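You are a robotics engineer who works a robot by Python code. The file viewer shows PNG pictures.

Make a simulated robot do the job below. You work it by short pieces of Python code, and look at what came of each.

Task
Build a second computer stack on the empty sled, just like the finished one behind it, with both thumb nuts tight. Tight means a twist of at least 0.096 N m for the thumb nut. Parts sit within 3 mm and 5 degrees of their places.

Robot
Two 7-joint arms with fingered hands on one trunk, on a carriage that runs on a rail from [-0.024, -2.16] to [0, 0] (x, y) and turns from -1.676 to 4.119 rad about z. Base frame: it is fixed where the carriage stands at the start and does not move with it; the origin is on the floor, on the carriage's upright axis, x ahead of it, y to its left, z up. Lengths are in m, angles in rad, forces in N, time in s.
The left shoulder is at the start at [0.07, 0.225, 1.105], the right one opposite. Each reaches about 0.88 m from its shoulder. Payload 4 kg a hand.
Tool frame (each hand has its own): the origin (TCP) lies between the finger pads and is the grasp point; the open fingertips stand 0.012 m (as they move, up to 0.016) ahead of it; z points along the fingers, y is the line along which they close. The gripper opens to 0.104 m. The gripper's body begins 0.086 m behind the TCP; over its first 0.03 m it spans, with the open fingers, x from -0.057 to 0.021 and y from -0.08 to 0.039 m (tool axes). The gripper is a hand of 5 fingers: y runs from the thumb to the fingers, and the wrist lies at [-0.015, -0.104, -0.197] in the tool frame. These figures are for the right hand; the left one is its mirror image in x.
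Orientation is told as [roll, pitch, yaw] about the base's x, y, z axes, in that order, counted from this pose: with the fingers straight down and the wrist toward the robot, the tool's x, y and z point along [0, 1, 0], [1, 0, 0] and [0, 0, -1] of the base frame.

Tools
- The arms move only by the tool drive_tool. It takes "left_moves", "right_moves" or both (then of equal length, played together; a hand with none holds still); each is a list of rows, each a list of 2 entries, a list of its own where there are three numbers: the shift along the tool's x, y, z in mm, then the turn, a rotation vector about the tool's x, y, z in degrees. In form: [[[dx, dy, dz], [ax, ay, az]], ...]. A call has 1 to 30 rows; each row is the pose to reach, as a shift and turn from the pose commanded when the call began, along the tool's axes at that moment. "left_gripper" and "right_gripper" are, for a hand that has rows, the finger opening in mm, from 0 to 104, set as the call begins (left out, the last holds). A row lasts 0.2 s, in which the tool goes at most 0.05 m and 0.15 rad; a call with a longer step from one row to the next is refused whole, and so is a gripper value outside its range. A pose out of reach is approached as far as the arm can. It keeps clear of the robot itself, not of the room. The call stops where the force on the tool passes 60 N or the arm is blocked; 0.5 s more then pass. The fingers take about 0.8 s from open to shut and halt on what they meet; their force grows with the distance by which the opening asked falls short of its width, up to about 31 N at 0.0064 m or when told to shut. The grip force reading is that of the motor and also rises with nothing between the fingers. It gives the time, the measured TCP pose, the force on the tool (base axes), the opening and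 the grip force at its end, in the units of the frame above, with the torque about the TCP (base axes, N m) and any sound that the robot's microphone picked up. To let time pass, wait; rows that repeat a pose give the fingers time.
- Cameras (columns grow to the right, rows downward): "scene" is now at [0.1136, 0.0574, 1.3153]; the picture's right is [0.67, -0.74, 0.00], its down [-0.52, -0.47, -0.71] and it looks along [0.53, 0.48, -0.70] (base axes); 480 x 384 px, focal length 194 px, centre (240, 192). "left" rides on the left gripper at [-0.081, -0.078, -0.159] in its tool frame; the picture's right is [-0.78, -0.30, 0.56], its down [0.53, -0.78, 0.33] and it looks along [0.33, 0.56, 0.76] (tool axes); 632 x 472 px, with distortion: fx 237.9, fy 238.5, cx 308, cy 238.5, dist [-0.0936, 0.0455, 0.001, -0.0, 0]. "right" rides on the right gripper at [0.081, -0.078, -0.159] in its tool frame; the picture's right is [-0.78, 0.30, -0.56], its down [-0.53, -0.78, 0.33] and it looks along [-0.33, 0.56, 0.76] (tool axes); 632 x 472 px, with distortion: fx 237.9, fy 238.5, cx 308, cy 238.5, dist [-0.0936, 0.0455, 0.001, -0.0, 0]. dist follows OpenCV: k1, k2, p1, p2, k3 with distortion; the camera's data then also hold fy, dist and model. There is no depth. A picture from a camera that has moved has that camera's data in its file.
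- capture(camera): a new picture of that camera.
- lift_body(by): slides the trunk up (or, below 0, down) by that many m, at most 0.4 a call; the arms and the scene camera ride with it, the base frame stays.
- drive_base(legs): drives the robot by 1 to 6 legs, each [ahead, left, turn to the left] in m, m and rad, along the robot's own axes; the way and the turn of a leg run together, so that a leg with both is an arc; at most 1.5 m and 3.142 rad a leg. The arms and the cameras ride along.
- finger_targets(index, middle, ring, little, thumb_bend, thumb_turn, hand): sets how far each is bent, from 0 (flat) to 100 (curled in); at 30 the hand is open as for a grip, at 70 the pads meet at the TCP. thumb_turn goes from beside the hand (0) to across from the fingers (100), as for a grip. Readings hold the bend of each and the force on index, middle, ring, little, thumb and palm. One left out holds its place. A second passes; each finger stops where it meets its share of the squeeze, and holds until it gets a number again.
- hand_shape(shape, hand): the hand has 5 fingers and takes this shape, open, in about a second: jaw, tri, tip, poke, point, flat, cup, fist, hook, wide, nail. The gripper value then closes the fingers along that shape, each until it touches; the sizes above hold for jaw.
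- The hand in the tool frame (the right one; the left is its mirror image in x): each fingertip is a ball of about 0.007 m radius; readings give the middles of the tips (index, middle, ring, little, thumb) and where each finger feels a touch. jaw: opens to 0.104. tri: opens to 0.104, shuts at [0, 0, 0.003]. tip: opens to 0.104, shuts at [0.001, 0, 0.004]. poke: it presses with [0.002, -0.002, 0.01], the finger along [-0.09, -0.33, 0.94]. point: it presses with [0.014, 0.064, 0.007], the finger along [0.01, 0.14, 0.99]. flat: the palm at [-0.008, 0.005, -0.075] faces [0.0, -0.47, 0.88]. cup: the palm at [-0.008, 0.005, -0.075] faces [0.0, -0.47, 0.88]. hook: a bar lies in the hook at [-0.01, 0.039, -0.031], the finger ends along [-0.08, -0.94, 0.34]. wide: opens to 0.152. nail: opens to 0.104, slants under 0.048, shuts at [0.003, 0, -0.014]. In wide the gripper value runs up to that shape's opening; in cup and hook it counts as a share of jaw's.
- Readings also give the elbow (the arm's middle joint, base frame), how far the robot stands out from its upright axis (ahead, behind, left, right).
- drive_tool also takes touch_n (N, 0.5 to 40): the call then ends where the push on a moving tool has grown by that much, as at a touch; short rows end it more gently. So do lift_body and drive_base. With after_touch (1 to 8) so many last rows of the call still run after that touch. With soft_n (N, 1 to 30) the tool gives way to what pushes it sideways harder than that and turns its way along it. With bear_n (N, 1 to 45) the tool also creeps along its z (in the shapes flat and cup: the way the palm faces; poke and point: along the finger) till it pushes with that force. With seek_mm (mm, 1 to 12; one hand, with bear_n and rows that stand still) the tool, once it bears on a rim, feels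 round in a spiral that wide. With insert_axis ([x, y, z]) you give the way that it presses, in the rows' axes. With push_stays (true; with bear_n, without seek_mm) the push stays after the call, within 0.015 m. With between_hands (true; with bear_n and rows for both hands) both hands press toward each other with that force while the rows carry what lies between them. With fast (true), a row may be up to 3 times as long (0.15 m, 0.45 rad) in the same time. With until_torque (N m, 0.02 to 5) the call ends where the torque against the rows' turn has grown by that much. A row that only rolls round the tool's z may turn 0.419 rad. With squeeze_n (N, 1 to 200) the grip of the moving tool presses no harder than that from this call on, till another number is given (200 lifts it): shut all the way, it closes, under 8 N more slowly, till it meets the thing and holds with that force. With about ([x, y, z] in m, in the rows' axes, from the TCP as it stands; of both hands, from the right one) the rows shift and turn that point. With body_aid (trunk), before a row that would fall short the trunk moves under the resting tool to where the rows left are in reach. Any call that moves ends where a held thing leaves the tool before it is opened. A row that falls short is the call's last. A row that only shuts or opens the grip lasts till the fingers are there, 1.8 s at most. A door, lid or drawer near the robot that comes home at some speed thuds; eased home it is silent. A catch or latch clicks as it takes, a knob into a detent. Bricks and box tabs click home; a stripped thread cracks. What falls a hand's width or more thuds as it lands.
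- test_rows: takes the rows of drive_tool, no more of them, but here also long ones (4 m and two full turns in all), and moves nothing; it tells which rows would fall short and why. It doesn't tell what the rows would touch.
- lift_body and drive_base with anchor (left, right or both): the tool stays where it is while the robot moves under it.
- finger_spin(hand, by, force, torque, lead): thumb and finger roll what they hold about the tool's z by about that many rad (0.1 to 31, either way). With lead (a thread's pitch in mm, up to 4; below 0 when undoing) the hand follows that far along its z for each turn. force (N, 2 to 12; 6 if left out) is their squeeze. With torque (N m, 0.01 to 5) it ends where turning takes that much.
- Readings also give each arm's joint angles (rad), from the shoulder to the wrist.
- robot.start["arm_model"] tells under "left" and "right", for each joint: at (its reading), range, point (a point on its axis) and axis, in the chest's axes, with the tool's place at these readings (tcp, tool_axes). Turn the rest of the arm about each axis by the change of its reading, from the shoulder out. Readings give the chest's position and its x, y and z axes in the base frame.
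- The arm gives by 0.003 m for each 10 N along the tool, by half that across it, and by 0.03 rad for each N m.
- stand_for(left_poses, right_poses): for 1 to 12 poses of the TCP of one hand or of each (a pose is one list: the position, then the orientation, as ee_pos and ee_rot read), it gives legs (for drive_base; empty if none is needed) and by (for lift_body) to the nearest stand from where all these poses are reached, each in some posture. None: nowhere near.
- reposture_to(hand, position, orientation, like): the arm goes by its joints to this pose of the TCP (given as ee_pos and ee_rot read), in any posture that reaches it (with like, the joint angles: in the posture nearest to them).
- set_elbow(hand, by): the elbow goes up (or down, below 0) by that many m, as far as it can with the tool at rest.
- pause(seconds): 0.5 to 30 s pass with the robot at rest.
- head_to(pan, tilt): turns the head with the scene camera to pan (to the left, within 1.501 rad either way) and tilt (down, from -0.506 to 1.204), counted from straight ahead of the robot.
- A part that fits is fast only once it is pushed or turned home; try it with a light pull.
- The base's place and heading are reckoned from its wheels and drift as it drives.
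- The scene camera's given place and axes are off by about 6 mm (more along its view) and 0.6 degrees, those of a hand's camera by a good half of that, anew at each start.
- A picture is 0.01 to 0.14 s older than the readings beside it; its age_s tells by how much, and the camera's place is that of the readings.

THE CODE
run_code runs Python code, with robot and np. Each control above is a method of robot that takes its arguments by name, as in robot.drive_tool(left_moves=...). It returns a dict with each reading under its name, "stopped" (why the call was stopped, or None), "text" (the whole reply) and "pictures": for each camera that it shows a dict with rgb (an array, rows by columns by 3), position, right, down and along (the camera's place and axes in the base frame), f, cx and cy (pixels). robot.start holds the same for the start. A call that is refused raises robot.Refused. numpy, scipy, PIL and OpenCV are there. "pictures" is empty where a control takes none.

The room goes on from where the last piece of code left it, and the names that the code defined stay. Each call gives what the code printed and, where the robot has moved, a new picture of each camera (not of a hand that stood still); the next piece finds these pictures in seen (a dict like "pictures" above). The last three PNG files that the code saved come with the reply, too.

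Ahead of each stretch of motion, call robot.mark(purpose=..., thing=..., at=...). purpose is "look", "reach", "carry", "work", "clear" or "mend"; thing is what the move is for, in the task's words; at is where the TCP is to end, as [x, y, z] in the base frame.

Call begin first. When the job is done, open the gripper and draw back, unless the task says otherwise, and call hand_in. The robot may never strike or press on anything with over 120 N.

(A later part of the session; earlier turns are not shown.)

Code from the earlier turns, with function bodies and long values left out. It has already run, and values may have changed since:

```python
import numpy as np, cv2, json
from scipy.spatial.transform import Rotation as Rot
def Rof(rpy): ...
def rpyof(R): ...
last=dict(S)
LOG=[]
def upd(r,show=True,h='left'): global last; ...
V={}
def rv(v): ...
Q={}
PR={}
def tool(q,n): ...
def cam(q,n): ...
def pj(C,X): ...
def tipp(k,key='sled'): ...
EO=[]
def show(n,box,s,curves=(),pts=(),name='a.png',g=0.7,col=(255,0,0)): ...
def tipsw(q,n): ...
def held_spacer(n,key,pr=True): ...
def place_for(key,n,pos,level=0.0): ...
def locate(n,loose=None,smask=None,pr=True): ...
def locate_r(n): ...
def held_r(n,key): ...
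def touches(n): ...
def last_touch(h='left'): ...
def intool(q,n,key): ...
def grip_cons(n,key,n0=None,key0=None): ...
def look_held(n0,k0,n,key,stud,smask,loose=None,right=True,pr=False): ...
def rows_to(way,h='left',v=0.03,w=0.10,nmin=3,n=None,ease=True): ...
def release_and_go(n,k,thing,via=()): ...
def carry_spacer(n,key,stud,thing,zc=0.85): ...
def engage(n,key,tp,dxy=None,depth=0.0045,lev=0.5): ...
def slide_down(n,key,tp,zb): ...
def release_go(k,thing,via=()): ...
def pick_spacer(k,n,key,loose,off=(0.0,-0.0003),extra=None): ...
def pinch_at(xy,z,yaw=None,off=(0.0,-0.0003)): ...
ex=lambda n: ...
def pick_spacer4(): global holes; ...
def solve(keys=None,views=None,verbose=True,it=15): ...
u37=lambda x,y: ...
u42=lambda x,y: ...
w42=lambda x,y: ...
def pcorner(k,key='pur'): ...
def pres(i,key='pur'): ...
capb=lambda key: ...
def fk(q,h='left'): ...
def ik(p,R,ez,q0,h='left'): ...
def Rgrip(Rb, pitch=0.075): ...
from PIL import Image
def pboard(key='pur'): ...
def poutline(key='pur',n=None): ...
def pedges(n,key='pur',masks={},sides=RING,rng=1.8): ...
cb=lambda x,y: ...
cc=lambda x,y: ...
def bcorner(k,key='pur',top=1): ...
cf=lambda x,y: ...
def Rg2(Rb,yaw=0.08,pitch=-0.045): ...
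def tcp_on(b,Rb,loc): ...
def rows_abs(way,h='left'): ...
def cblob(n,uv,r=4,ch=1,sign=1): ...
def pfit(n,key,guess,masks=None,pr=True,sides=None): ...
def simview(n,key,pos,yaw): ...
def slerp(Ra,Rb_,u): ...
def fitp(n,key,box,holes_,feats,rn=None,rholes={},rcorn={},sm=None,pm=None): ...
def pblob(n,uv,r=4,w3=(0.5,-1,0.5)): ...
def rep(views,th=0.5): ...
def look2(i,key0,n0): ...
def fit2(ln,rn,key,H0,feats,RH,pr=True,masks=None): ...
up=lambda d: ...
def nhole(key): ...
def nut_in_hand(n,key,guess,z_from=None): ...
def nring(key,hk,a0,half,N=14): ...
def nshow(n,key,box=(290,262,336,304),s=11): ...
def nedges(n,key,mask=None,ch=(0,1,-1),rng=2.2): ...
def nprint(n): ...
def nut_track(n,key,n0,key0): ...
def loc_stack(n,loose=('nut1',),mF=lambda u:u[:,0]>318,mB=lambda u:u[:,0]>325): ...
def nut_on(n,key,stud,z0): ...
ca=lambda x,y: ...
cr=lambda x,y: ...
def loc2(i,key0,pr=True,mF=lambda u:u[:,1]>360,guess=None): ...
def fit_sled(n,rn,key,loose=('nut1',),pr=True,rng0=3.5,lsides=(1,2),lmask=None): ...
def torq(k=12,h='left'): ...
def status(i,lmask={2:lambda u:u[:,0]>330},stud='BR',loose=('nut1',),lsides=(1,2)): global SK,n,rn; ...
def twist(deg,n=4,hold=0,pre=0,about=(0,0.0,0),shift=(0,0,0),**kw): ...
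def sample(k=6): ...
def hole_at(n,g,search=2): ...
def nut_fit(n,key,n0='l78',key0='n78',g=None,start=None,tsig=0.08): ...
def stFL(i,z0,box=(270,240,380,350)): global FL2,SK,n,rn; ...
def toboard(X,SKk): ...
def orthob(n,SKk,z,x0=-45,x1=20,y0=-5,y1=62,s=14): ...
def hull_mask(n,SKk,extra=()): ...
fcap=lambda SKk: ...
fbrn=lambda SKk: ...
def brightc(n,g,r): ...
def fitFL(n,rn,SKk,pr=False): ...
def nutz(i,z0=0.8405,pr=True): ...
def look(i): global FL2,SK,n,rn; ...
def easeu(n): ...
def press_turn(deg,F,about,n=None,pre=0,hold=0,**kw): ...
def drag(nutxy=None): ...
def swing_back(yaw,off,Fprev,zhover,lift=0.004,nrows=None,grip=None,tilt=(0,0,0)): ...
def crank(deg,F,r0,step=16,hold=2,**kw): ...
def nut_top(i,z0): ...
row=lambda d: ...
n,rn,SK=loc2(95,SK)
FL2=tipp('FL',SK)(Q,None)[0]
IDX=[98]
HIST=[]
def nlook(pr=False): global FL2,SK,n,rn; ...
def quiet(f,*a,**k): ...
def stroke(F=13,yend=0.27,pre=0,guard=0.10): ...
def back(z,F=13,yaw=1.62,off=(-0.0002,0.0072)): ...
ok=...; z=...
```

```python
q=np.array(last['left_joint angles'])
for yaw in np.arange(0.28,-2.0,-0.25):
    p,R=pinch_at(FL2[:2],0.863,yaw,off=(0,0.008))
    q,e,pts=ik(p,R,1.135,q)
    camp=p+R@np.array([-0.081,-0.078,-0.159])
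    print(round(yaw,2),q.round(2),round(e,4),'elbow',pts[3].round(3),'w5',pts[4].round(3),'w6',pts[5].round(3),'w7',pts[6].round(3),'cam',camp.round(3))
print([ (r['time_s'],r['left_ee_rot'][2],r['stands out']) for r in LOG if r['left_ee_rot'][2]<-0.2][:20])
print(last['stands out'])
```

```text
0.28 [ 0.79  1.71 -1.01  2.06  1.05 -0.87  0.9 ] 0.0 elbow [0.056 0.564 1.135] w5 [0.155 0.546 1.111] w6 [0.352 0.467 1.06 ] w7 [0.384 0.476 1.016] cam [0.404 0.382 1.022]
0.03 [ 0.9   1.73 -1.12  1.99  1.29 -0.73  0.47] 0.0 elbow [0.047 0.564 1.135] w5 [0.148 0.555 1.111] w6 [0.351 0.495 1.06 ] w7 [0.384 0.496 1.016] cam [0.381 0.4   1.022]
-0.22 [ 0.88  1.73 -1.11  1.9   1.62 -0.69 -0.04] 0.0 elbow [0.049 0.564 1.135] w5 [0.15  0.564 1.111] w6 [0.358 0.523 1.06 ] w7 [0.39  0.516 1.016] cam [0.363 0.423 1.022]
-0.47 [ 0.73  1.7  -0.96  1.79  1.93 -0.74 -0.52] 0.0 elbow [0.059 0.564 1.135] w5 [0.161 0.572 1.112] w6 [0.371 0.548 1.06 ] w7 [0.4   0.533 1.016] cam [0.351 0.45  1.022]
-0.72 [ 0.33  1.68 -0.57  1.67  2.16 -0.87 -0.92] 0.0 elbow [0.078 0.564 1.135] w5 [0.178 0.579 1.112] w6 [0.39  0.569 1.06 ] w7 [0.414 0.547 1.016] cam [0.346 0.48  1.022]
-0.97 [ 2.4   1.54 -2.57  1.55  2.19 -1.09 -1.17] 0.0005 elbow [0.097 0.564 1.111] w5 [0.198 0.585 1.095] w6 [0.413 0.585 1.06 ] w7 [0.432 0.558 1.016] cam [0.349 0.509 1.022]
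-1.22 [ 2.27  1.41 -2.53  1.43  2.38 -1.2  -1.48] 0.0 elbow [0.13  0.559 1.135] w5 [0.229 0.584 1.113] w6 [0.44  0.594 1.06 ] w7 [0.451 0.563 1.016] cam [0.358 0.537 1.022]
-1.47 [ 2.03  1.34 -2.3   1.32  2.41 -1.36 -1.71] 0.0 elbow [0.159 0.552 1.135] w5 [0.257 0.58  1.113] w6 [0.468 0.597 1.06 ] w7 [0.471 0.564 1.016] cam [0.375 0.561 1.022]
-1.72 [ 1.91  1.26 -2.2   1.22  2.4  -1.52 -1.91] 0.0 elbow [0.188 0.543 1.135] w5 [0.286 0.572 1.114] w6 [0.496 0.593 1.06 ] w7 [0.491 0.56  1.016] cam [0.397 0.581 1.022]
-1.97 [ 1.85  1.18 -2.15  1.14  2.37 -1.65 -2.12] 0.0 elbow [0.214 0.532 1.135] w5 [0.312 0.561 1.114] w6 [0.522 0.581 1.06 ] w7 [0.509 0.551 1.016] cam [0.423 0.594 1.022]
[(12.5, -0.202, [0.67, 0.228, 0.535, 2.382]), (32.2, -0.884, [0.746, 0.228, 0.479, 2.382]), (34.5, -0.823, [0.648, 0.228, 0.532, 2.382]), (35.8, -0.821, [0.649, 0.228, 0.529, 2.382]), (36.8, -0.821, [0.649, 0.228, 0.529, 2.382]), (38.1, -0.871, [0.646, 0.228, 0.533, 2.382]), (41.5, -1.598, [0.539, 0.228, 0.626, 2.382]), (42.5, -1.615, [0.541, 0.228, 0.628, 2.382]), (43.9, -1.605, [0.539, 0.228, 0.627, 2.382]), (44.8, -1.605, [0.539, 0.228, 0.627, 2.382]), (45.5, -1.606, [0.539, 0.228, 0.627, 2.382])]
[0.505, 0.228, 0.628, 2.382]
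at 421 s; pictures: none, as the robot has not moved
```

```python
robot.mark(purpose="work",thing="thumb nut",at=[0.462,0.491,0.863])
def press_turn2(deg,F,pre=0,hold=0,step=6.7,**kw):
    t,R=tool(Q,n);c=(np.r_[FL2[:2],t[2]-0.0115]-t)@R
    ax=R.T@np.array([0,0,-1.0])
    k=int(np.ceil(abs(deg)/step))
    rows=[[[0,0,0],[0,0,0]]]*pre+[[[0,0,0],(ax*deg*u).round(4).tolist()] for u in easeu(k)];rows+=[rows[-1]]*hold
    return upd(robot.drive_tool(left_moves=rows,about=[float(a) for a in c],bear_n=F,**kw),show=False)
def stroke2(F=13,yend=0.27,pre=0,guard=0.10,**kw):
    t,R=tool(Q,n);s0=Q[SK].copy()
    deg=np.degrees(rpyof(R)[2]-yend)
    r=press_turn2(deg,F,pre=pre,until_torque=guard,**kw)
    t,R,c=nlook();tc=last_touch() or [None]*5
    c=(np.r_[FL2[:2],t[2]-0.0115]-t)@R
    print(f"t={r['time_s']} stop={r['stopped']} heard={r.get('heard')} rpy={rpyof(R).round(3)} tcpz={t[2]*1000:.1f} fk={r['left_ee_pos'][2]*1000:.1f} F={r['left_contact_force']} T={r['left_torque']} ff={r['left_finger forces'][:5]} stud={(c[:2]*1000).round(1)} sled={(Q[SK]*1000).round(1)}")
    print('    touch',[None if x is None else (np.array(x)*1000).round(1).tolist() for x in tc],'elbow',r['left_elbow'],r['left_joint angles'],r['stands out'])
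    ok=r['stopped'] is None and np.hypot(*r['left_contact_force'][:2])<7.5 and any(x is not None and x[2]>0.0098 for x in tc[:2]) and np.linalg.norm((Q[SK]-s0)[:2])<0.002 and tc[4] is None
    HIST.append((r['time_s'],t[2],r['left_torque'][2]));return ok,t[2]
ok,z=stroke2(13,-0.6)
print(ok,z)
```

```text
t=423.0 stop=None heard=None rpy=[-0.    -0.006 -0.595] tcpz=863.5 fk=864.2 F=[1.1, 3.5, 13.8] T=[-0.08, -0.09, 0.02] ff=[11.6, 1.3, 0.0, 0.1, 0.1] stud=[-1.6  8.2] sled=[ 486.1  441.9 -113.4]
    touch [[-6.9, 12.2, 11.8], [7.1, 6.9, 11.6], None, None, None] elbow [0.0655, 0.5683, 1.126] [0.874, 1.655, -1.079, 1.717, 2.019, -0.826, -0.726] [0.513, 0.228, 0.627, 2.382]
True 0.8634882656026474
at 423 s; pictures: scene, left
```

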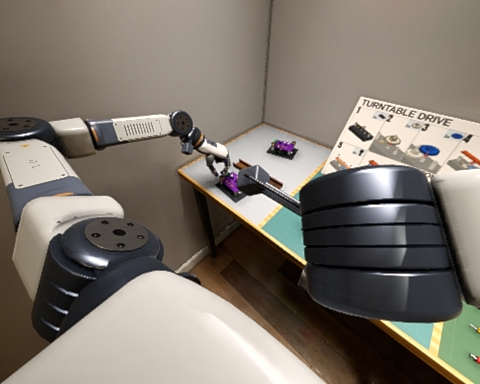

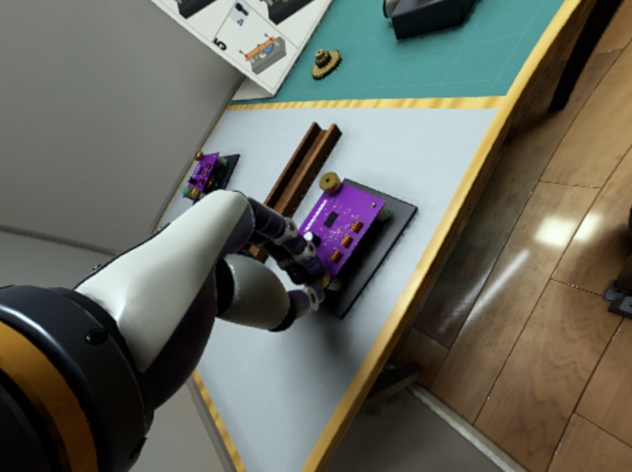

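```python
ok,z=stroke2(13,-1.5)
drag()
print(ok,z)
```

```text
t=425.2 stop=None heard=None rpy=[-0.007 -0.014 -1.504] tcpz=863.7 fk=863.2 F=[2.4, 1.6, 12.1] T=[-0.13, 0.04, 0.05] ff=[11.7, 0.0, 0.0, 0.1, 0.0] stud=[-1.2  6.5] sled=[ 485.6  441.6 -111.7]
    touch [[-5.7, 11.0, 12.4], None, None, None, None] elbow [0.1581, 0.548, 1.0672] [0.993, 1.325, -0.981, 1.272, 2.096, -1.58, -1.597] [0.53, 0.228, 0.653, 2.382]
F tool [-0.23 -1.67 -9.86]  finger0 R=6.5 z=851.3 Ft=-1.34 Fr=-1.02 torque 0.05
True 0.8637167045952584
at 425 s; pictures: scene, left
```

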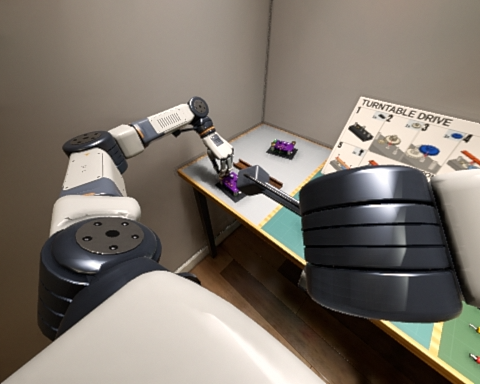

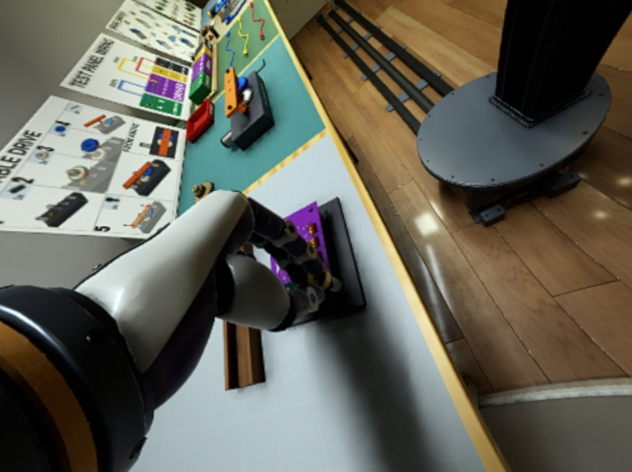

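```python
for r in LOG[-12:]:
    if 'left_fingertips' in r:
        print(r['time_s'],r['left_ee_rot'],r['left_finger forces'][:2],(np.array(r['left_fingertips'])[[0,1,4]]*1000).round(1).tolist(),r['left_bend'],r['left_finger_gap'])
```

```text
392.7 [0.001, -0.006, 0.466] [0.0, 16.7] [[-8.8, 9.5, 4.5], [9.3, 8.3, 3.4], [-0.3, -10.6, 2.3]] [68.0, 69.0, 95.0, 96.0, 69.0, 100.0] 0.0046
398.3 [-0.01, 0.007, 0.455] [7.5, 10.1] [[-7.4, 8.6, 3.5], [9.4, 6.3, 0.5], [-1.1, -12.4, 3.2]] [70.0, 71.0, 95.0, 96.0, 68.0, 100.0] 0.0065
399.8 [-0.006, 0.013, 0.462] [0.0, 0.0] [[-9.1, 10.5, 4.6], [8.1, 12.8, 4.9], [2.0, -11.1, 3.0]] [67.0, 64.0, 95.0, 96.0, 67.0, 100.0] 0.0075
402.8 [0.0, -0.002, 1.696] [0.0, 0.0] [[-9.1, 10.5, 4.6], [8.5, 9.6, 4.2], [-0.5, -10.7, 2.8]] [68.0, 68.0, 95.0, 96.0, 67.0, 100.0] 0.0073
404.1 [-0.013, -0.011, 1.698] [11.4, 2.1] [[-7.6, 9.1, 4.3], [8.5, 9.6, 4.2], [-0.5, -10.7, 2.8]] [68.0, 68.0, 95.0, 96.0, 67.0, 100.0] 0.0064
407.2 [0.003, -0.018, 0.27] [11.6, 2.0] [[-7.6, 9.1, 4.3], [8.0, 9.9, 3.7], [-0.5, -10.7, 2.8]] [68.0, 68.0, 95.0, 96.0, 67.0, 100.0] 0.0063
410.6 [0.014, -0.001, 1.617] [4.3, 0.0] [[-9.3, 9.5, 3.2], [9.3, 10.1, 3.6], [-0.5, -10.7, 2.8]] [68.0, 68.0, 95.0, 96.0, 67.0, 100.0] 0.007
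414.1 [-0.003, 0.006, 0.277] [13.9, 0.0] [[-9.2, 9.3, 3.9], [9.8, 9.8, 2.7], [-0.5, -10.7, 2.8]] [68.0, 68.0, 95.0, 96.0, 67.0, 100.0] 0.0063
417.3 [0.011, 0.004, 1.61] [0.0, 0.0] [[-9.5, 10.3, 4.8], [9.8, 9.8, 2.7], [-0.5, -10.7, 2.8]] [68.0, 68.0, 95.0, 96.0, 67.0, 100.0] 0.0075
420.9 [0.006, -0.004, 0.276] [10.5, 1.1] [[-9.5, 10.3, 4.8], [8.2, 9.7, 4.3], [-0.5, -10.7, 2.8]] [68.0, 68.0, 95.0, 96.0, 67.0, 100.0] 0.0072
423.0 [0.0, -0.006, -0.595] [11.6, 1.3] [[-9.5, 10.3, 4.8], [8.2, 9.7, 4.3], [-0.5, -10.7, 2.8]] [68.0, 68.0, 95.0, 96.0, 67.0, 100.0] 0.0071
425.2 [-0.006, -0.012, -1.505] [11.7, 0.0] [[-8.9, 9.9, 4.1], [8.2, 9.7, 4.3], [-0.5, -10.7, 2.8]] [68.0, 68.0, 95.0, 96.0, 67.0, 100.0] 0.0066
at 425 s; pictures: none, as the robot has not moved
```

```python
def swing2(yaw,off=(0.0008,0.0092),tilt=(0.02,-0.05,0),Fprev=12,ztop=0.8512,gap=0.0015,lift=0.005,grip=None,dry=False,corr=(0,0,0),maxstep=0.14):
    t,R=tool(Q,n);y0=rpyof(R)[2]
    c1=np.array([off[0],off[1],0.0118])
    R1=Rof((0,0,yaw))@rv(list(tilt))
    T0=Rof((0,0,y0)).T@R; T1=rv(list(tilt))
    P0=t+R@c1; P1=np.r_[FL2[:2],ztop+gap]+np.array(corr)
    k=int(np.ceil(abs(yaw-y0)/maxstep*1.17))+1
    tt=np.linspace(0,1,401);vv=np.minimum(1,np.minimum(tt/0.17+0.03,(1-tt)/0.17+0.03));cs=np.r_[0,np.cumsum(vv[1:]+vv[:-1])];cs/=cs[-1]
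    rows=[];dz=0.0003*Fprev
    N=k+2
    for i in range(1,N+1):
        u=np.interp(max(0,i-1)/k,tt,cs);s=i/N
        h=lift*min(1,i/2)*min(1,(N-i)/4)
        P=P0+(P1-P0)*u+[0,0,h+dz*min(1,i/1.5)]
        Rk=Rof((0,0,y0+(yaw-y0)*u))@slerp(T0,T1,u)
        p=P-Rk@c1
        rvv=Rot.from_matrix(R.T@Rk).as_rotvec()
        rows.append([(R.T@(p-t)*1000).round(3).tolist(),np.degrees(rvv).round(4).tolist()])
    if dry: return rows
    a={'left_moves':rows}
    if grip is not None:a['left_gripper']=grip
    r=upd(robot.drive_tool(**a),show=False)
    t,R,c=nlook();c=(np.r_[FL2[:2],t[2]-0.0118]-t)@R
    print(f"back t={r['time_s']} stop={r['stopped']} rpy={rpyof(R).round(3)} z={t[2]*1000:.1f} fk={r['left_ee_pos'][2]*1000:.1f} F={r['left_contact_force']} stud={(c*1000).round(1)} sled={(Q[SK]*1000).round(1)} q={r['left_joint angles']}",last_touch())
    return c
rows=swing2(1.55,dry=True);print(len(rows));print(np.array(rows).reshape(-1,6).round(1))
print(robot.test_rows(left_moves=rows)['text'])
```

```text
29
[[  -0.     0.1   -4.9    0.     0.    -0. ]
 [  -0.2    0.1   -8.6    0.    -0.    -1.1]
 [  -0.7    0.1   -8.6    0.    -0.    -3.8]
 [  -1.5    0.2   -8.6    0.    -0.    -8.3]
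 [  -2.5    0.4   -8.7    0.    -0.   -14.4]
 [  -3.7    0.8   -8.7    0.    -0.1  -21.9]
 [  -4.8    1.3   -8.7    0.    -0.1  -29.6]
 [  -5.9    1.9   -8.7   -0.    -0.1  -37.3]
 [  -6.8    2.7   -8.8   -0.1   -0.2  -45.1]
 [  -7.6    3.5   -8.8   -0.2   -0.2  -52.8]
 [  -8.3    4.5   -8.8   -0.3   -0.3  -60.5]
 [  -8.9    5.5   -8.9   -0.4   -0.4  -68.2]
 [  -9.2    6.6   -8.9   -0.5   -0.4  -75.9]
 [  -9.5    7.7   -8.9   -0.7   -0.5  -83.6]
 [  -9.5    8.8   -8.9   -0.9   -0.6  -91.3]
 [  -9.4    9.8   -9.    -1.1   -0.6  -99.1]
 [  -9.2   10.9   -9.    -1.3   -0.7 -106.8]
 [  -8.8   11.9   -9.    -1.6   -0.7 -114.5]
 [  -8.2   12.8   -9.1   -1.9   -0.8 -122.2]
 [  -7.6   13.6   -9.1   -2.2   -0.8 -129.9]
 [  -6.8   14.3   -9.1   -2.6   -0.9 -137.6]
 [  -5.9   14.9   -9.2   -3.    -0.9 -145.3]
 [  -4.9   15.3   -9.2   -3.4   -0.9 -153. ]
 [  -3.9   15.6   -9.3   -3.9   -0.8 -160.6]
 [  -3.1   15.7   -9.3   -4.3   -0.8 -166.7]
 [  -2.4   15.8   -8.1   -4.6   -0.8 -171.1]
 [  -2.    15.7   -6.9   -4.8   -0.7 -173.8]
 [  -1.9   15.7   -5.6   -4.8   -0.7 -174.9]
 [  -1.9   15.7   -4.4   -4.8   -0.7 -174.9]]
every row is in reach
left fingertips at the last pose, as now bent (base frame): [[0.474, 0.485, 0.857], [0.456, 0.486, 0.856], [0.437, 0.47, 0.916], [0.425, 0.469, 0.921], [0.464, 0.464, 0.858]]
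at 425 s; pictures: scene
```

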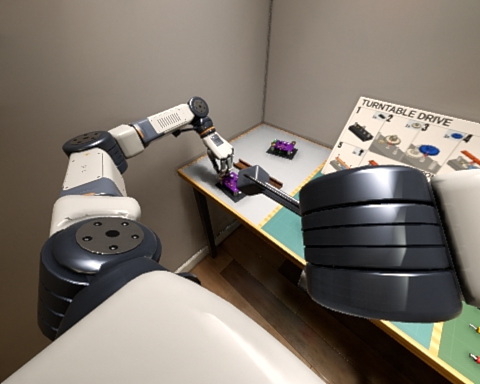

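```python
import re,ast
def cmd_depth():
    tx=robot.test_rows(left_moves=[[[0,0,0],[0,0,0]]])['text']
    P=np.array(ast.literal_eval(re.search(r'\[\[.*\]\]',tx).group(0)))
    p=np.array(last['left_ee_pos']);R=Rof(last['left_ee_rot'])
    return (p+np.array(last['left_fingertips'])@R.T-P).mean(0)
d=cmd_depth();print(d*1000)
robot.mark(purpose="work",thing="thumb nut",at=[0.463,0.475,0.865])
c=swing2(1.55,Fprev=d[2]/0.0003,lift=0.004)
show(n,(270,230,370,330),9,name='a.png')
```

```text
[-0.181  -0.3432  6.8298]
back t=431.2 stop=None rpy=[-0.047  0.013  1.545] z=863.8 fk=865.7 F=[-0.5, 0.8, 0.5] stud=[ 0.3  8.8 11.7] sled=[ 485.6  441.9 -114. ] q=[0.85, 1.267, -0.89, 1.965, 0.805, -1.927, 2.061] [None, [0.0104, 0.0078, 0.012], None, None, None]
at 431 s; pictures: scene, left, a.png
```

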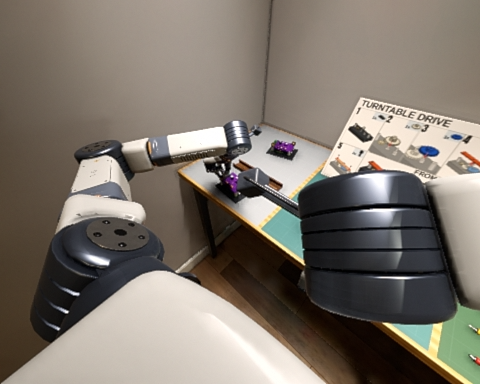

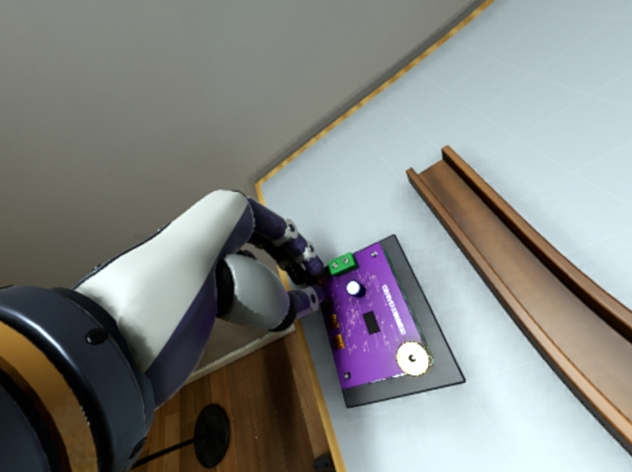

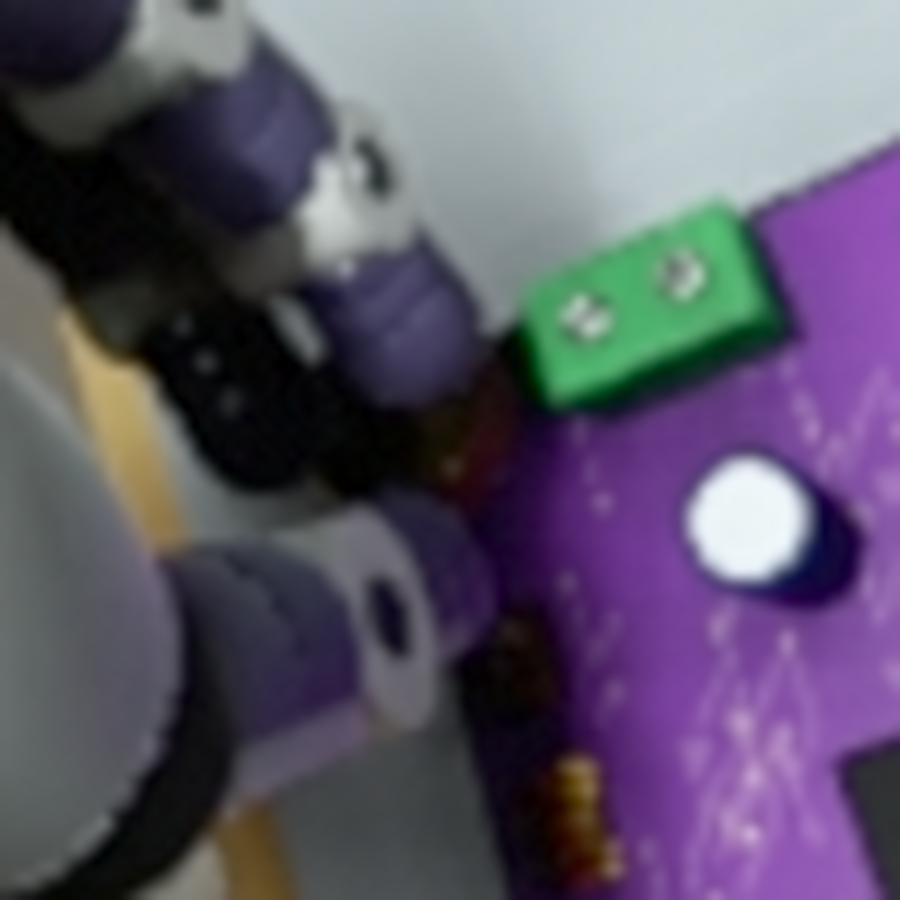

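```python
ok,z=stroke2(14,-1.5,pre=1,guard=0.08,step=6.3)
drag()
print(ok,z)
```

```text
t=437.4 stop=None heard=None rpy=[-0.042  0.008 -1.499] tcpz=864.0 fk=864.1 F=[-2.2, 1.3, 14.1] T=[-0.13, -0.04, -0.01] ff=[5.2, 9.4, 0.0, 0.0, 0.0] stud=[1.1 8.7] sled=[ 485.8  442.2 -113.2]
    touch [[-4.9, 12.7, 12.0], [8.0, 7.7, 11.5], None, None, None] elbow [0.1643, 0.5474, 1.0582] [0.901, 1.285, -0.84, 1.255, 2.018, -1.641, -1.553] [0.531, 0.228, 0.651, 2.382]
F tool [-0.56 -1.89 -9.81]  finger0 R=7.5 z=852.0 Ft=-1.90 Fr=-0.51 finger1 R=6.6 z=852.5 Ft=1.95 Fr=-0.25 torque -0.01
True 0.86396052940124
at 437 s; pictures: scene, left
```

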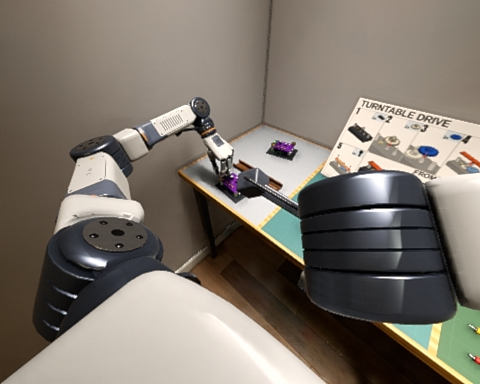

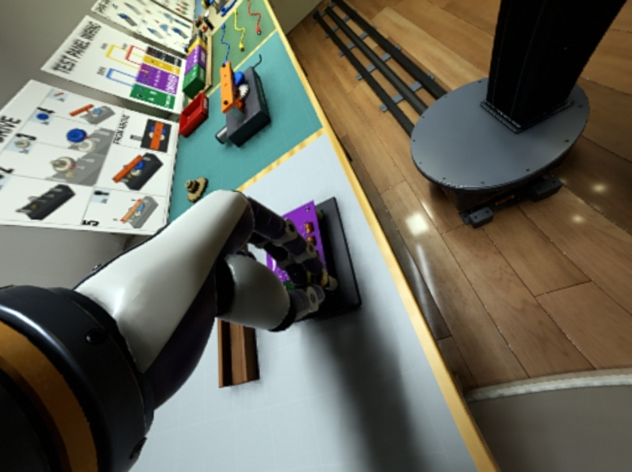

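```python
def ring(c,z,r,k=40): 
    a=np.linspace(0,2*np.pi,k,endpoint=False);return np.c_[c[0]+r*np.cos(a),c[1]+r*np.sin(a),z+0*a]
ims=[]
for i in (102,103,104,106):
    F=tipp('FL',f's{i}')(Q,None)[0]
    a=show(f'l{i}',(295,250,355,310),8,name=None,g=0.5)
    b=show(f'l{i}',(295,250,355,310),8,curves=[ring(F,0.852,0.01)],pts=[[np.r_[F[:2],0.852]]],name=None,g=0.5)
    ims.append(np.vstack([a,b]))
Image.fromarray(np.hstack(ims)).save('a.png')
for r in LOG:
    if 'fingers rolled' in r: print(r['time_s'],r['left_ee_pos'],r['left_ee_rot'][2],r['fingers rolled'],r.get('strokes'),r['stopped'],r.get('heard'),r['left_contact_force'])
print([(k,np.round(v*1000,1)[:3].tolist(),V['l'+k[1:]]['st']['time_s']) for k,v in Q.items() if re.fullmatch(r'n\d+',k)])
```

```text
177.4 [0.5064, 0.4206, 0.8511] 0.721 6.283 12 None None [0.9, 0.1, 1.2]
228.9 [0.5057, 0.4208, 0.8503] 0.721 15.673 25 None None [1.1, 1.0, -0.2]
284.6 [0.5031, 0.4251, 0.8534] 1.069 1.885 3 it turns too hard, or the strokes slip, at about 0.04 N m None [0.0, -0.2, -0.5]
352.4 [0.475, 0.4856, 0.8527] 0.814 6.266 10 None None [0.1, -0.4, 1.0]
367.0 [0.4784, 0.4823, 0.8588] 1.271 2.601 4 it turns too hard, or the strokes slip, at about 0.08 N m None [-0.2, -0.3, 1.0]
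[('n55', [540.4, 280.3, 800.8], 145.9), ('n56', [507.5, 419.0, 858.4], 149.2), ('n54', [540.5, 279.8, 800.8], 143.7), ('n57', [507.3, 418.8, 845.6], 150.6), ('n58', [506.7, 419.5, 845.4], 151.2), ('n59', [506.7, 419.8, 839.6], 153.0), ('n60', [506.7, 419.8, 838.8], 177.4), ('n61', [506.6, 419.8, 836.3], 228.9), ('n62', [511.2, 399.0, 837.3], 284.6), ('n63', [511.1, 399.4, 836.5], 286.5), ('n64', [511.2, 399.3, 837.0], 287.2), ('n69', [510.8, 395.8, 836.7], 296.8), ('n70', [510.8, 395.9, 836.6], 298.7), ('n78', [450.8, 317.9, 800.8], 324.3), ('n79', [476.0, 484.5, 856.4], 327.8), ('n80', [475.2, 484.7, 846.4], 329.0), ('n81', [476.2, 484.6, 845.2], 329.7), ('n82', [476.3, 485.8, 840.7], 331.9), ('n83', [479.2, 481.1, 840.5], 352.4), ('n85', [478.6, 481.1, 841.1], 356.1), ('n86', [478.5, 481.3, 840.1], 367.0), ('n84', [478.7, 481.3, 840.9], 354.4), ('n87', [479.4, 480.7, 840.2], 369.6), ('n91', [479.0, 480.8, 840.8], 386.3), ('n93', [478.9, 480.4, 839.9], 392.7), ('n94', [461.6, 480.8, 839.5], 398.3), ('n95', [463.5, 484.0, 836.1], 399.8), ('n96', [464.2, 484.3, 836.0], 402.8)]
at 437 s; pictures: a.png
```

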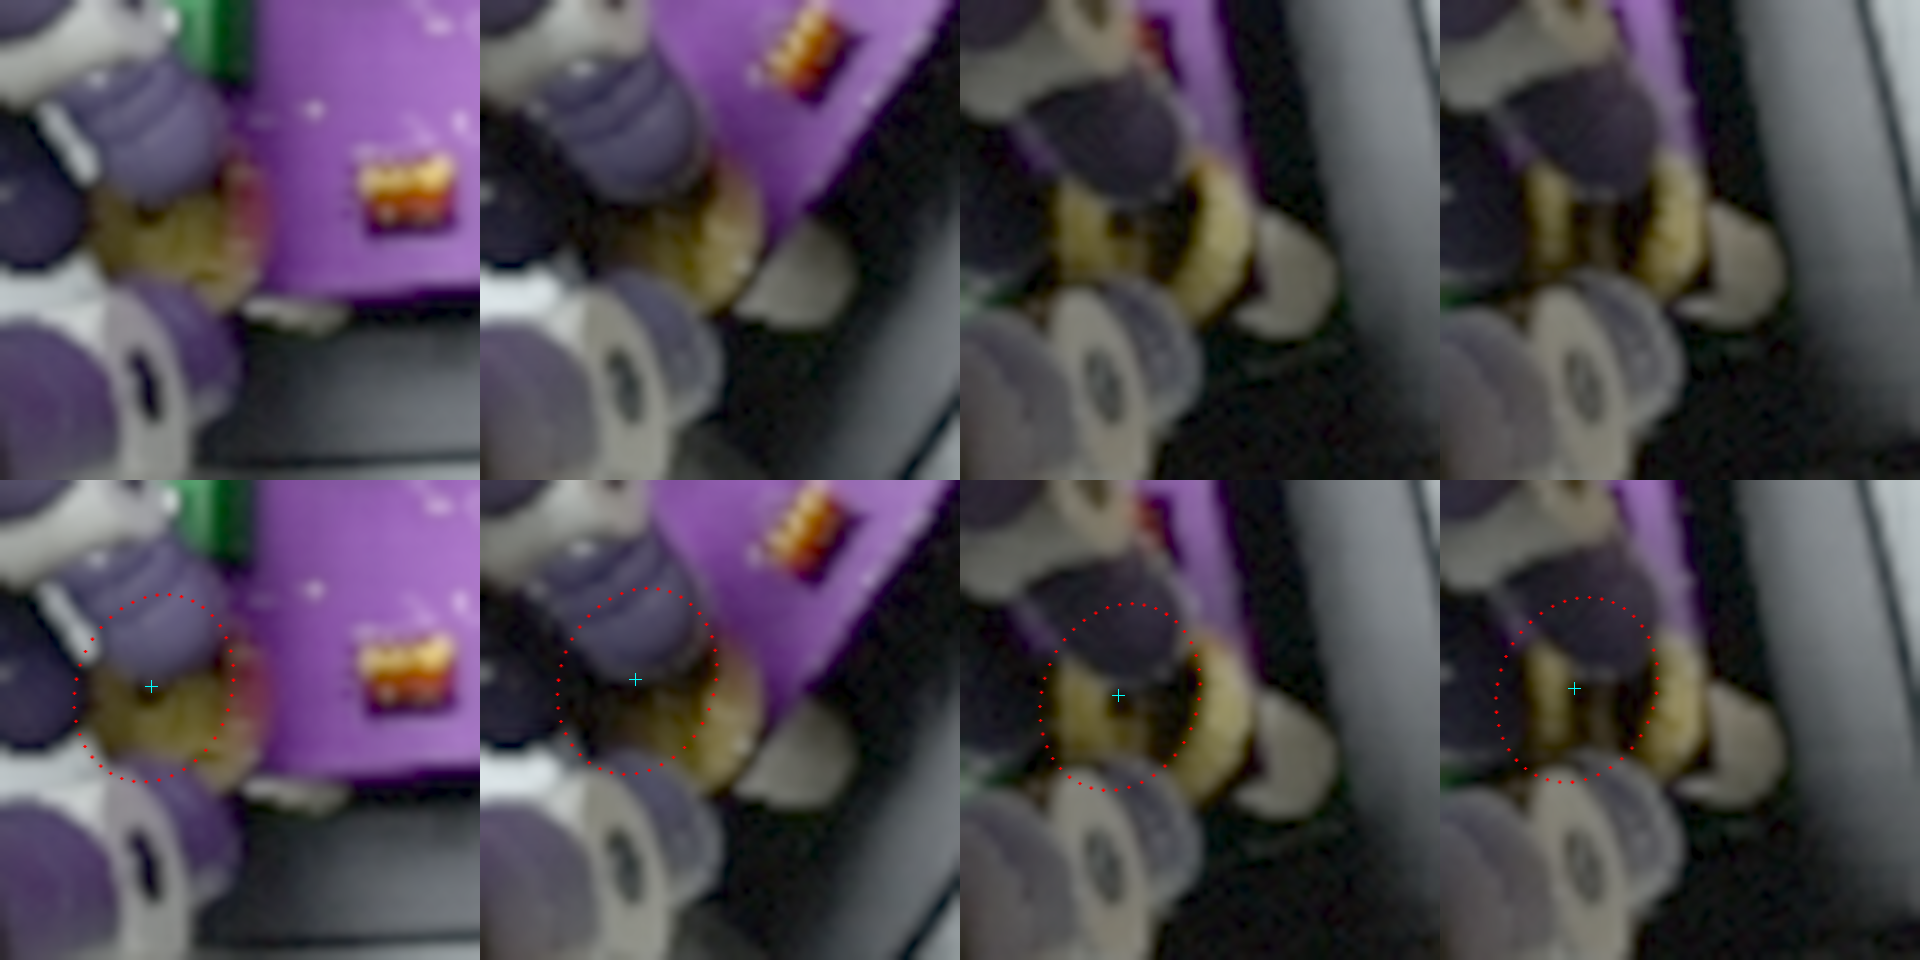

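```python
for i in range(84,IDX[0]):
    k=f'l{i}'
    if k not in V: continue
    t,R=tool(Q,k);st=V[k]['st'];F=tipp('FL',f's{i}')(Q,None)[0]
    L=[r for r in LOG if r['time_s']==st['time_s']][-1]
    tc=L.get('left_touch') or []
    zz=[(j,round((t+R@np.array(x))[2]*1000,1),round(np.linalg.norm((t+R@np.array(x)-F)[:2])*1000,1)) for j,x in enumerate(tc) if x is not None]
    tp=np.array(L['left_fingertips'])[:2]
    print(i,st['time_s'],'rpy',rpyof(R).round(3),'z cam',round(t[2]*1000,1),'fk',round(L['left_ee_pos'][2]*1000,1),'ff',L['left_finger forces'][:2],'tips z',((t+tp@R.T)[:,2]*1000).round(1),'touch',zz,'nEO',sum(o[0]==k for o in EO))
print(PR['v_l106'])
```

```text
84 354.4 rpy [ 0.    -0.     1.274] z cam 860.1 fk 861.8 ff [0.1, 0.1] tips z [856.2 906.6] touch [] nEO 4
85 356.1 rpy [0.002 0.001 1.272] z cam 857.0 fk 859.0 ff [0.1, 0.1] tips z [853.1 903.6] touch [] nEO 4
86 367.0 rpy [ 0.002 -0.001  1.272] z cam 856.5 fk 858.8 ff [0.0, 0.0] tips z [851.1 903.1] touch [] nEO 4
87 369.6 rpy [-0.     0.003  1.601] z cam 868.7 fk 869.9 ff [0.0, 0.0] tips z [865.8 864.2] touch [] nEO 3
88 380.4 rpy [-0.003  0.002  1.602] z cam 863.5 fk 864.4 ff [9.5, 0.0] tips z [859.5 861. ] touch [(0, np.float64(855.4), np.float64(5.7))] nEO 3
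89 381.1 rpy [0.001 0.003 1.602] z cam 864.5 fk 865.8 ff [0.0, 0.0] tips z [860.9 861.5] touch [] nEO 3
90 383.5 rpy [-0.002  0.001  1.602] z cam 862.6 fk 864.1 ff [0.1, 5.6] tips z [858.1 859.8] touch [(1, np.float64(851.0), np.float64(9.2))] nEO 3
91 386.3 rpy [ 0.004 -0.007  0.386] z cam 863.1 fk 865.9 ff [0.0, 8.6] tips z [858.6 859.1] touch [(1, np.float64(850.7), np.float64(9.5))] nEO 3
92 389.5 rpy [0.007 0.006 1.597] z cam 863.9 fk 865.7 ff [0.0, 0.1] tips z [859.2 860.4] touch [] nEO 3
93 392.7 rpy [ 0.001 -0.007  0.466] z cam 862.0 fk 864.2 ff [0.0, 16.7] tips z [857.5 858.6] touch [(1, np.float64(850.8), np.float64(8.9))] nEO 3
94 398.3 rpy [-0.011  0.006  0.456] z cam 856.3 fk 858.2 ff [7.5, 10.1] tips z [852.8 855.7] touch [(0, np.float64(847.9), np.float64(28.8)), (1, np.float64(847.2), np.float64(15.1)), (4, np.float64(850.5), np.float64(9.3))] nEO 3
95 399.8 rpy [-0.005  0.012  0.463] z cam 869.2 fk 870.7 ff [0.0, 0.0] tips z [864.6 864.2] touch [] nEO 3
96 402.8 rpy [ 0.001 -0.002  1.696] z cam 868.6 fk 869.6 ff [0.0, 0.0] tips z [864.  864.4] touch [] nEO 4
97 404.1 rpy [-0.011 -0.011  1.7  ] z cam 863.1 fk 864.7 ff [11.4, 2.1] tips z [859. 859.] touch [(0, np.float64(851.8), np.float64(7.2)), (1, np.float64(851.9), np.float64(9.8))] nEO 4
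98 407.2 rpy [ 0.002 -0.018  0.271] z cam 863.2 fk 864.8 ff [11.6, 2.0] tips z [859.1 859.7] touch [(0, np.float64(852.2), np.float64(7.8)), (1, np.float64(852.1), np.float64(9.3))] nEO 3
99 410.6 rpy [ 0.014 -0.001  1.618] z cam 863.5 fk 864.5 ff [4.3, 0.0] tips z [860.1 860. ] touch [(0, np.float64(850.9), np.float64(7.0))] nEO 4
100 414.1 rpy [-0.003  0.007  0.277] z cam 863.2 fk 865.0 ff [13.9, 0.0] tips z [859.3 860.4] touch [(0, np.float64(851.0), np.float64(6.3))] nEO 3
101 417.3 rpy [0.011 0.003 1.61 ] z cam 863.4 fk 864.1 ff [0.0, 0.0] tips z [858.5 860.8] touch [] nEO 4
102 420.9 rpy [ 0.005 -0.004  0.277] z cam 862.9 fk 864.0 ff [10.5, 1.1] tips z [858.1 858.6] touch [(0, np.float64(851.7), np.float64(5.7)), (1, np.float64(850.5), np.float64(7.5))] nEO 3
103 423.0 rpy [-0.    -0.006 -0.595] z cam 863.5 fk 864.2 ff [11.6, 1.3] tips z [858.8 859.2] touch [(0, np.float64(851.8), np.float64(6.7)), (1, np.float64(851.9), np.float64(8.8))] nEO 2
104 425.2 rpy [-0.007 -0.014 -1.504] z cam 863.7 fk 863.2 ff [11.7, 0.0] tips z [859.8 859.5] touch [(0, np.float64(851.5), np.float64(6.4))] nEO 3
105 431.2 rpy [-0.047  0.013  1.545] z cam 863.8 fk 865.7 ff [0.1, 0.7] tips z [860.2 859. ] touch [(1, np.float64(851.3), np.float64(10.2))] nEO 4
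106 437.4 rpy [-0.042  0.008 -1.499] z cam 864.0 fk 864.1 ff [5.2, 9.4] tips z [860.8 859.2] touch [(0, np.float64(852.1), np.float64(7.3)), (1, np.float64(852.1), np.float64(6.9))] nEO 2
(array([0., 0., 0., 0., 0., 0.]), array([0.001, 0.001, 0.001, 0.002, 0.002, 0.002]))
at 437 s; pictures: none, as the robot has not moved
```

```python
d=cmd_depth();print(d*1000)
robot.mark(purpose="look",thing="thumb nut",at=[0.457,0.482,0.872])
# first half of the swing back, fingers opening once they are off the nut
rows=swing2(0.3,Fprev=d[2]/0.0003,lift=0.003,gap=0.009,dry=True,off=(0.0008,0.006))
print(len(rows),rows[0],rows[-1])
r=upd(robot.drive_tool(left_moves=rows[:3]),show=False);print(r['left_contact_force'],r['left_ee_pos'])
def rebase(rows,k):
    p0=np.array(rows[k-1][0]);R0=rv(np.radians(rows[k-1][1]))
    return [[(R0.T@(np.array(a)-p0)).round(3).tolist(),np.degrees(Rot.from_matrix(R0.T@rv(np.radians(b))).as_rotvec()).round(4).tolist()] for a,b in rows[k:]]
r=upd(robot.drive_tool(left_moves=rebase(rows,3),left_gripper=26),show=False);print(r['left_contact_force'],r['left_ee_pos'],r['left_ee_rot'])
t,R,c=nlook();print(t,rpyof(R),c,Q[SK])
F=FL2
a=show(n,(285,230,385,320),8,name=None,g=0.6)
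b=show(n,(285,230,385,320),8,curves=[ring(F,0.8529,0.01)],pts=[[np.r_[F[:2],0.8529],np.r_[F[:2],0.8499]]],name=None,g=0.6)
Image.fromarray(np.hstack([a,b])).save('a.png')
print([(r['time_s'],r['heard']) for r in LOG if r.get('heard')])
```

```text
[-1.4066 -0.098   8.2528]
19 [[-0.294, -0.057, -6.995], [0.0, 0.0, -0.0]] [[-5.61, 9.968, -16.296], [-4.2509, -1.7775, -102.9523]]
[-0.6, -1.5, 0.5] [0.464, 0.4923, 0.8681]
[0.1, 0.3, 0.2] [0.4598, 0.4824, 0.8737] [-0.047, 0.023, 0.301]
[0.4605 0.4822 0.8713] [-0.0465  0.0232  0.3013] [0.0017 0.0043 0.0273] [ 0.485   0.4412 -0.1136]
[(44.8, 'snap'), (132.3, 'snap')]
at 442 s; pictures: scene, left, a.png
```

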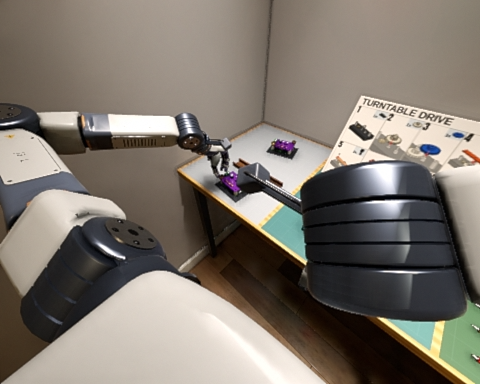

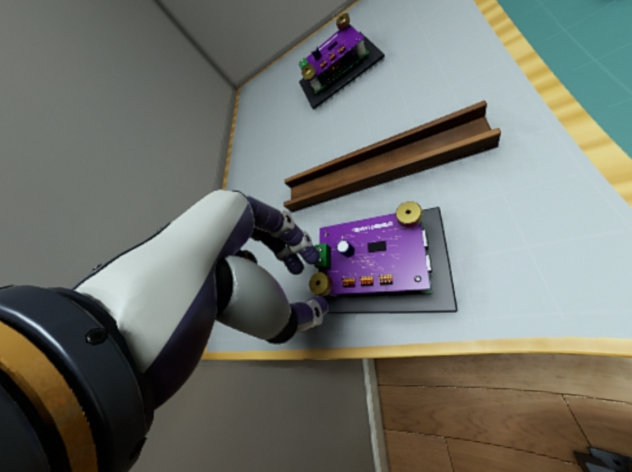

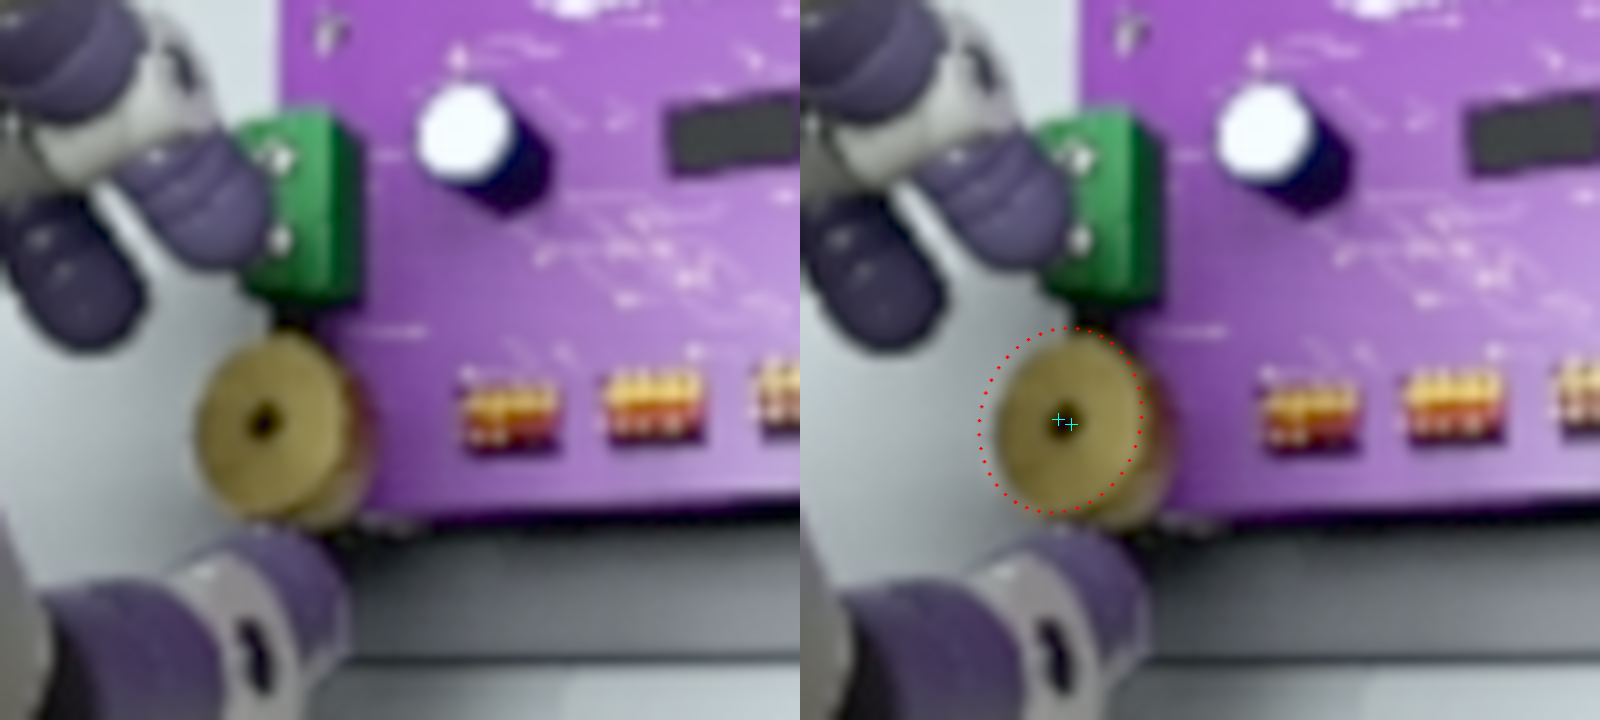

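```python
nut_top(107,0.852)
ims=[]
for i in (85,87,91,93,107):
    F=tipp('FL',f's{i}')(Q,None)[0]
    u=pj(cam(Q,f'l{i}'),np.array([np.r_[F[:2],0.8515]]))[0]
    box=(u[0]-22,u[1]-35,u[0]+26,u[1]+20)
    a=show(f'l{i}',box,8,name=None,g=0.5)
    b=show(f'l{i}',box,8,pts=[[np.r_[F[:2],0.8529],np.r_[F[:2],0.8499]]],name=None,g=0.5)
    ims.append(np.vstack([a,b]))
Image.fromarray(np.hstack(ims)).save('a.png')
```

```text
107 nut top 851.2 res [ 0.01 -0.05] tcp [460.5 482.2 871.3] stud in tool [ 1.7  4.3 27.3]
at 442 s; pictures: a.png
```

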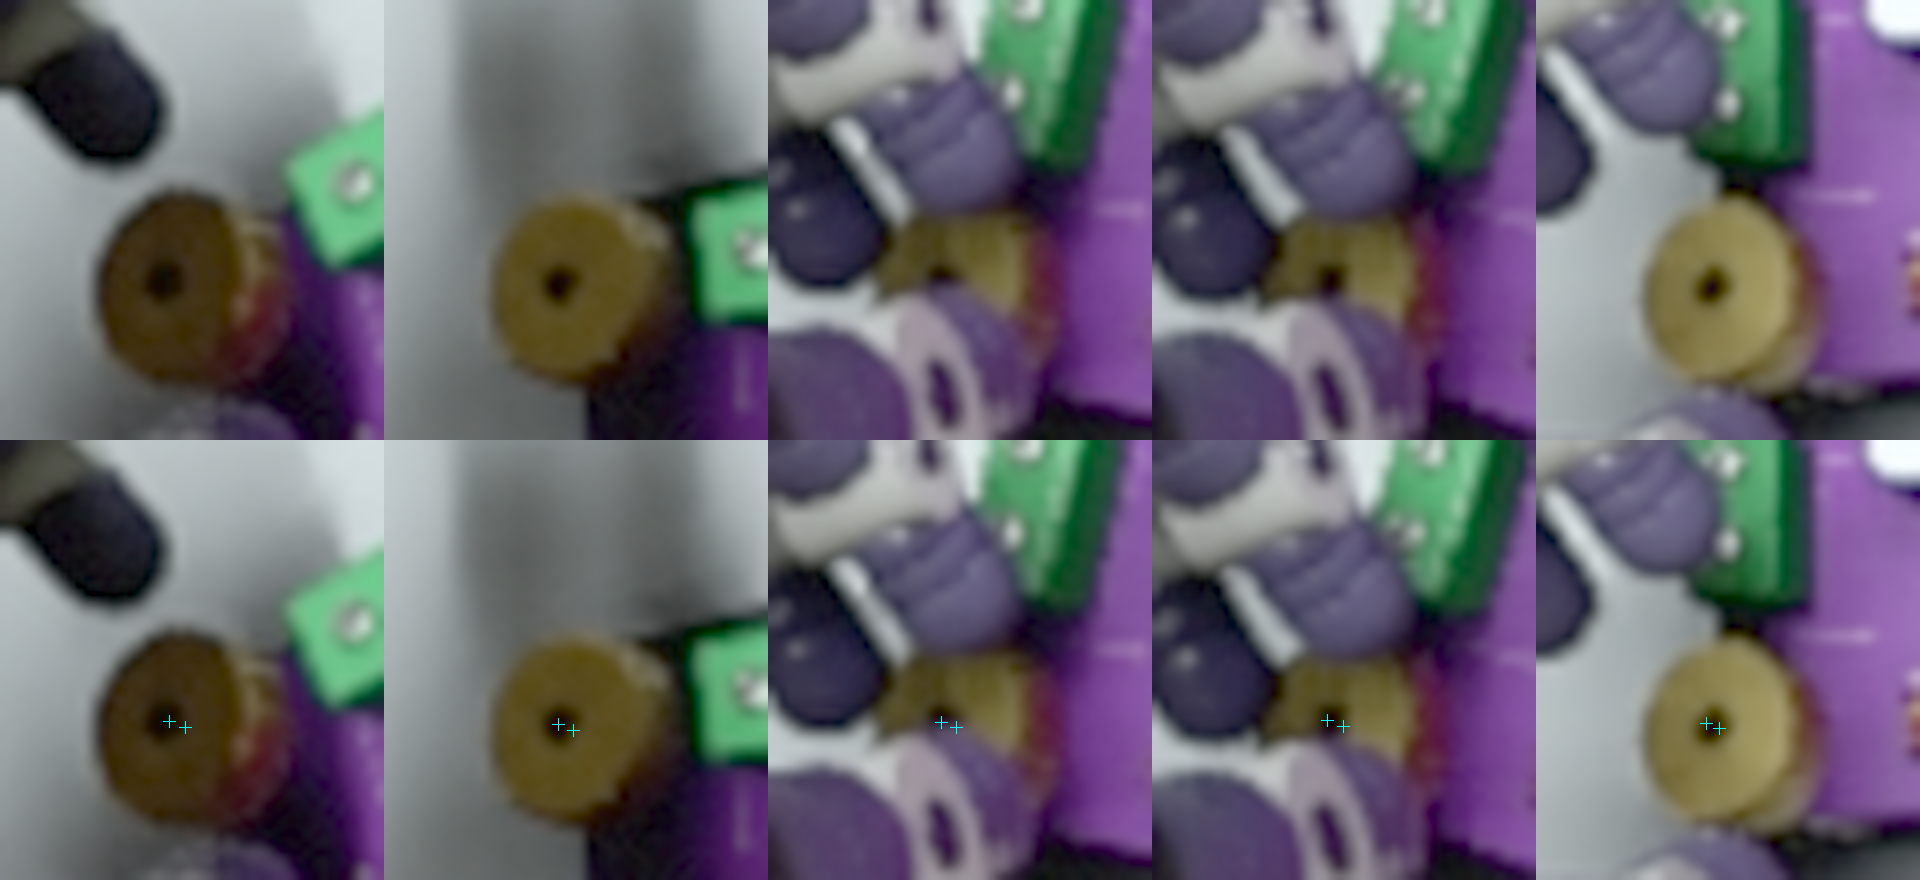

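```python
robot.mark(purpose="work",thing="thumb nut",at=[0.463,0.475,0.864])
c=swing2(1.55,Fprev=0,lift=0.0,ztop=0.8515,gap=0.001,grip=6,tilt=(0.02,-0.042,0))
if np.linalg.norm(c[:2]-[0.0008,0.0092])<0.002:
    ok,z=stroke2(14,-1.5,pre=1,guard=0.08,step=6.3)
    drag();print(ok,z)
```

```text
back t=445.7 stop=None rpy=[-0.044  0.019  1.547] z=864.7 fk=867.4 F=[-0.2, 0.9, 0.7] stud=[ 0.3  9.3 11.6] sled=[ 486.2  441.7 -114. ] q=[0.719, 1.22, -0.696, 1.963, 0.757, -1.993, 1.995] None
t=452.1 stop=None heard=None rpy=[-0.04   0.015 -1.5  ] tcpz=862.9 fk=863.1 F=[-0.6, 0.1, 13.3] T=[-0.12, -0.03, -0.02] ff=[2.4, 10.4, 0.1, 0.0, 0.0] stud=[1.3 7.9] sled=[ 485.4  441.6 -112.4]
    touch [[-5.6, 11.6, 12.0], [9.7, 6.8, 10.6], None, None, None] elbow [0.1675, 0.5437, 1.0404] [0.815, 1.262, -0.691, 1.269, 1.962, -1.681, -1.524] [0.531, 0.228, 0.648, 2.382]
F tool [-0.55 -1.95 -9.8 ]  finger0 R=8.0 z=850.9 Ft=-1.99 Fr=-0.39 finger1 R=8.2 z=852.3 Ft=2.01 Fr=-0.26 torque -0.02
True 0.8628774959552331
at 452 s; pictures: scene, left
```

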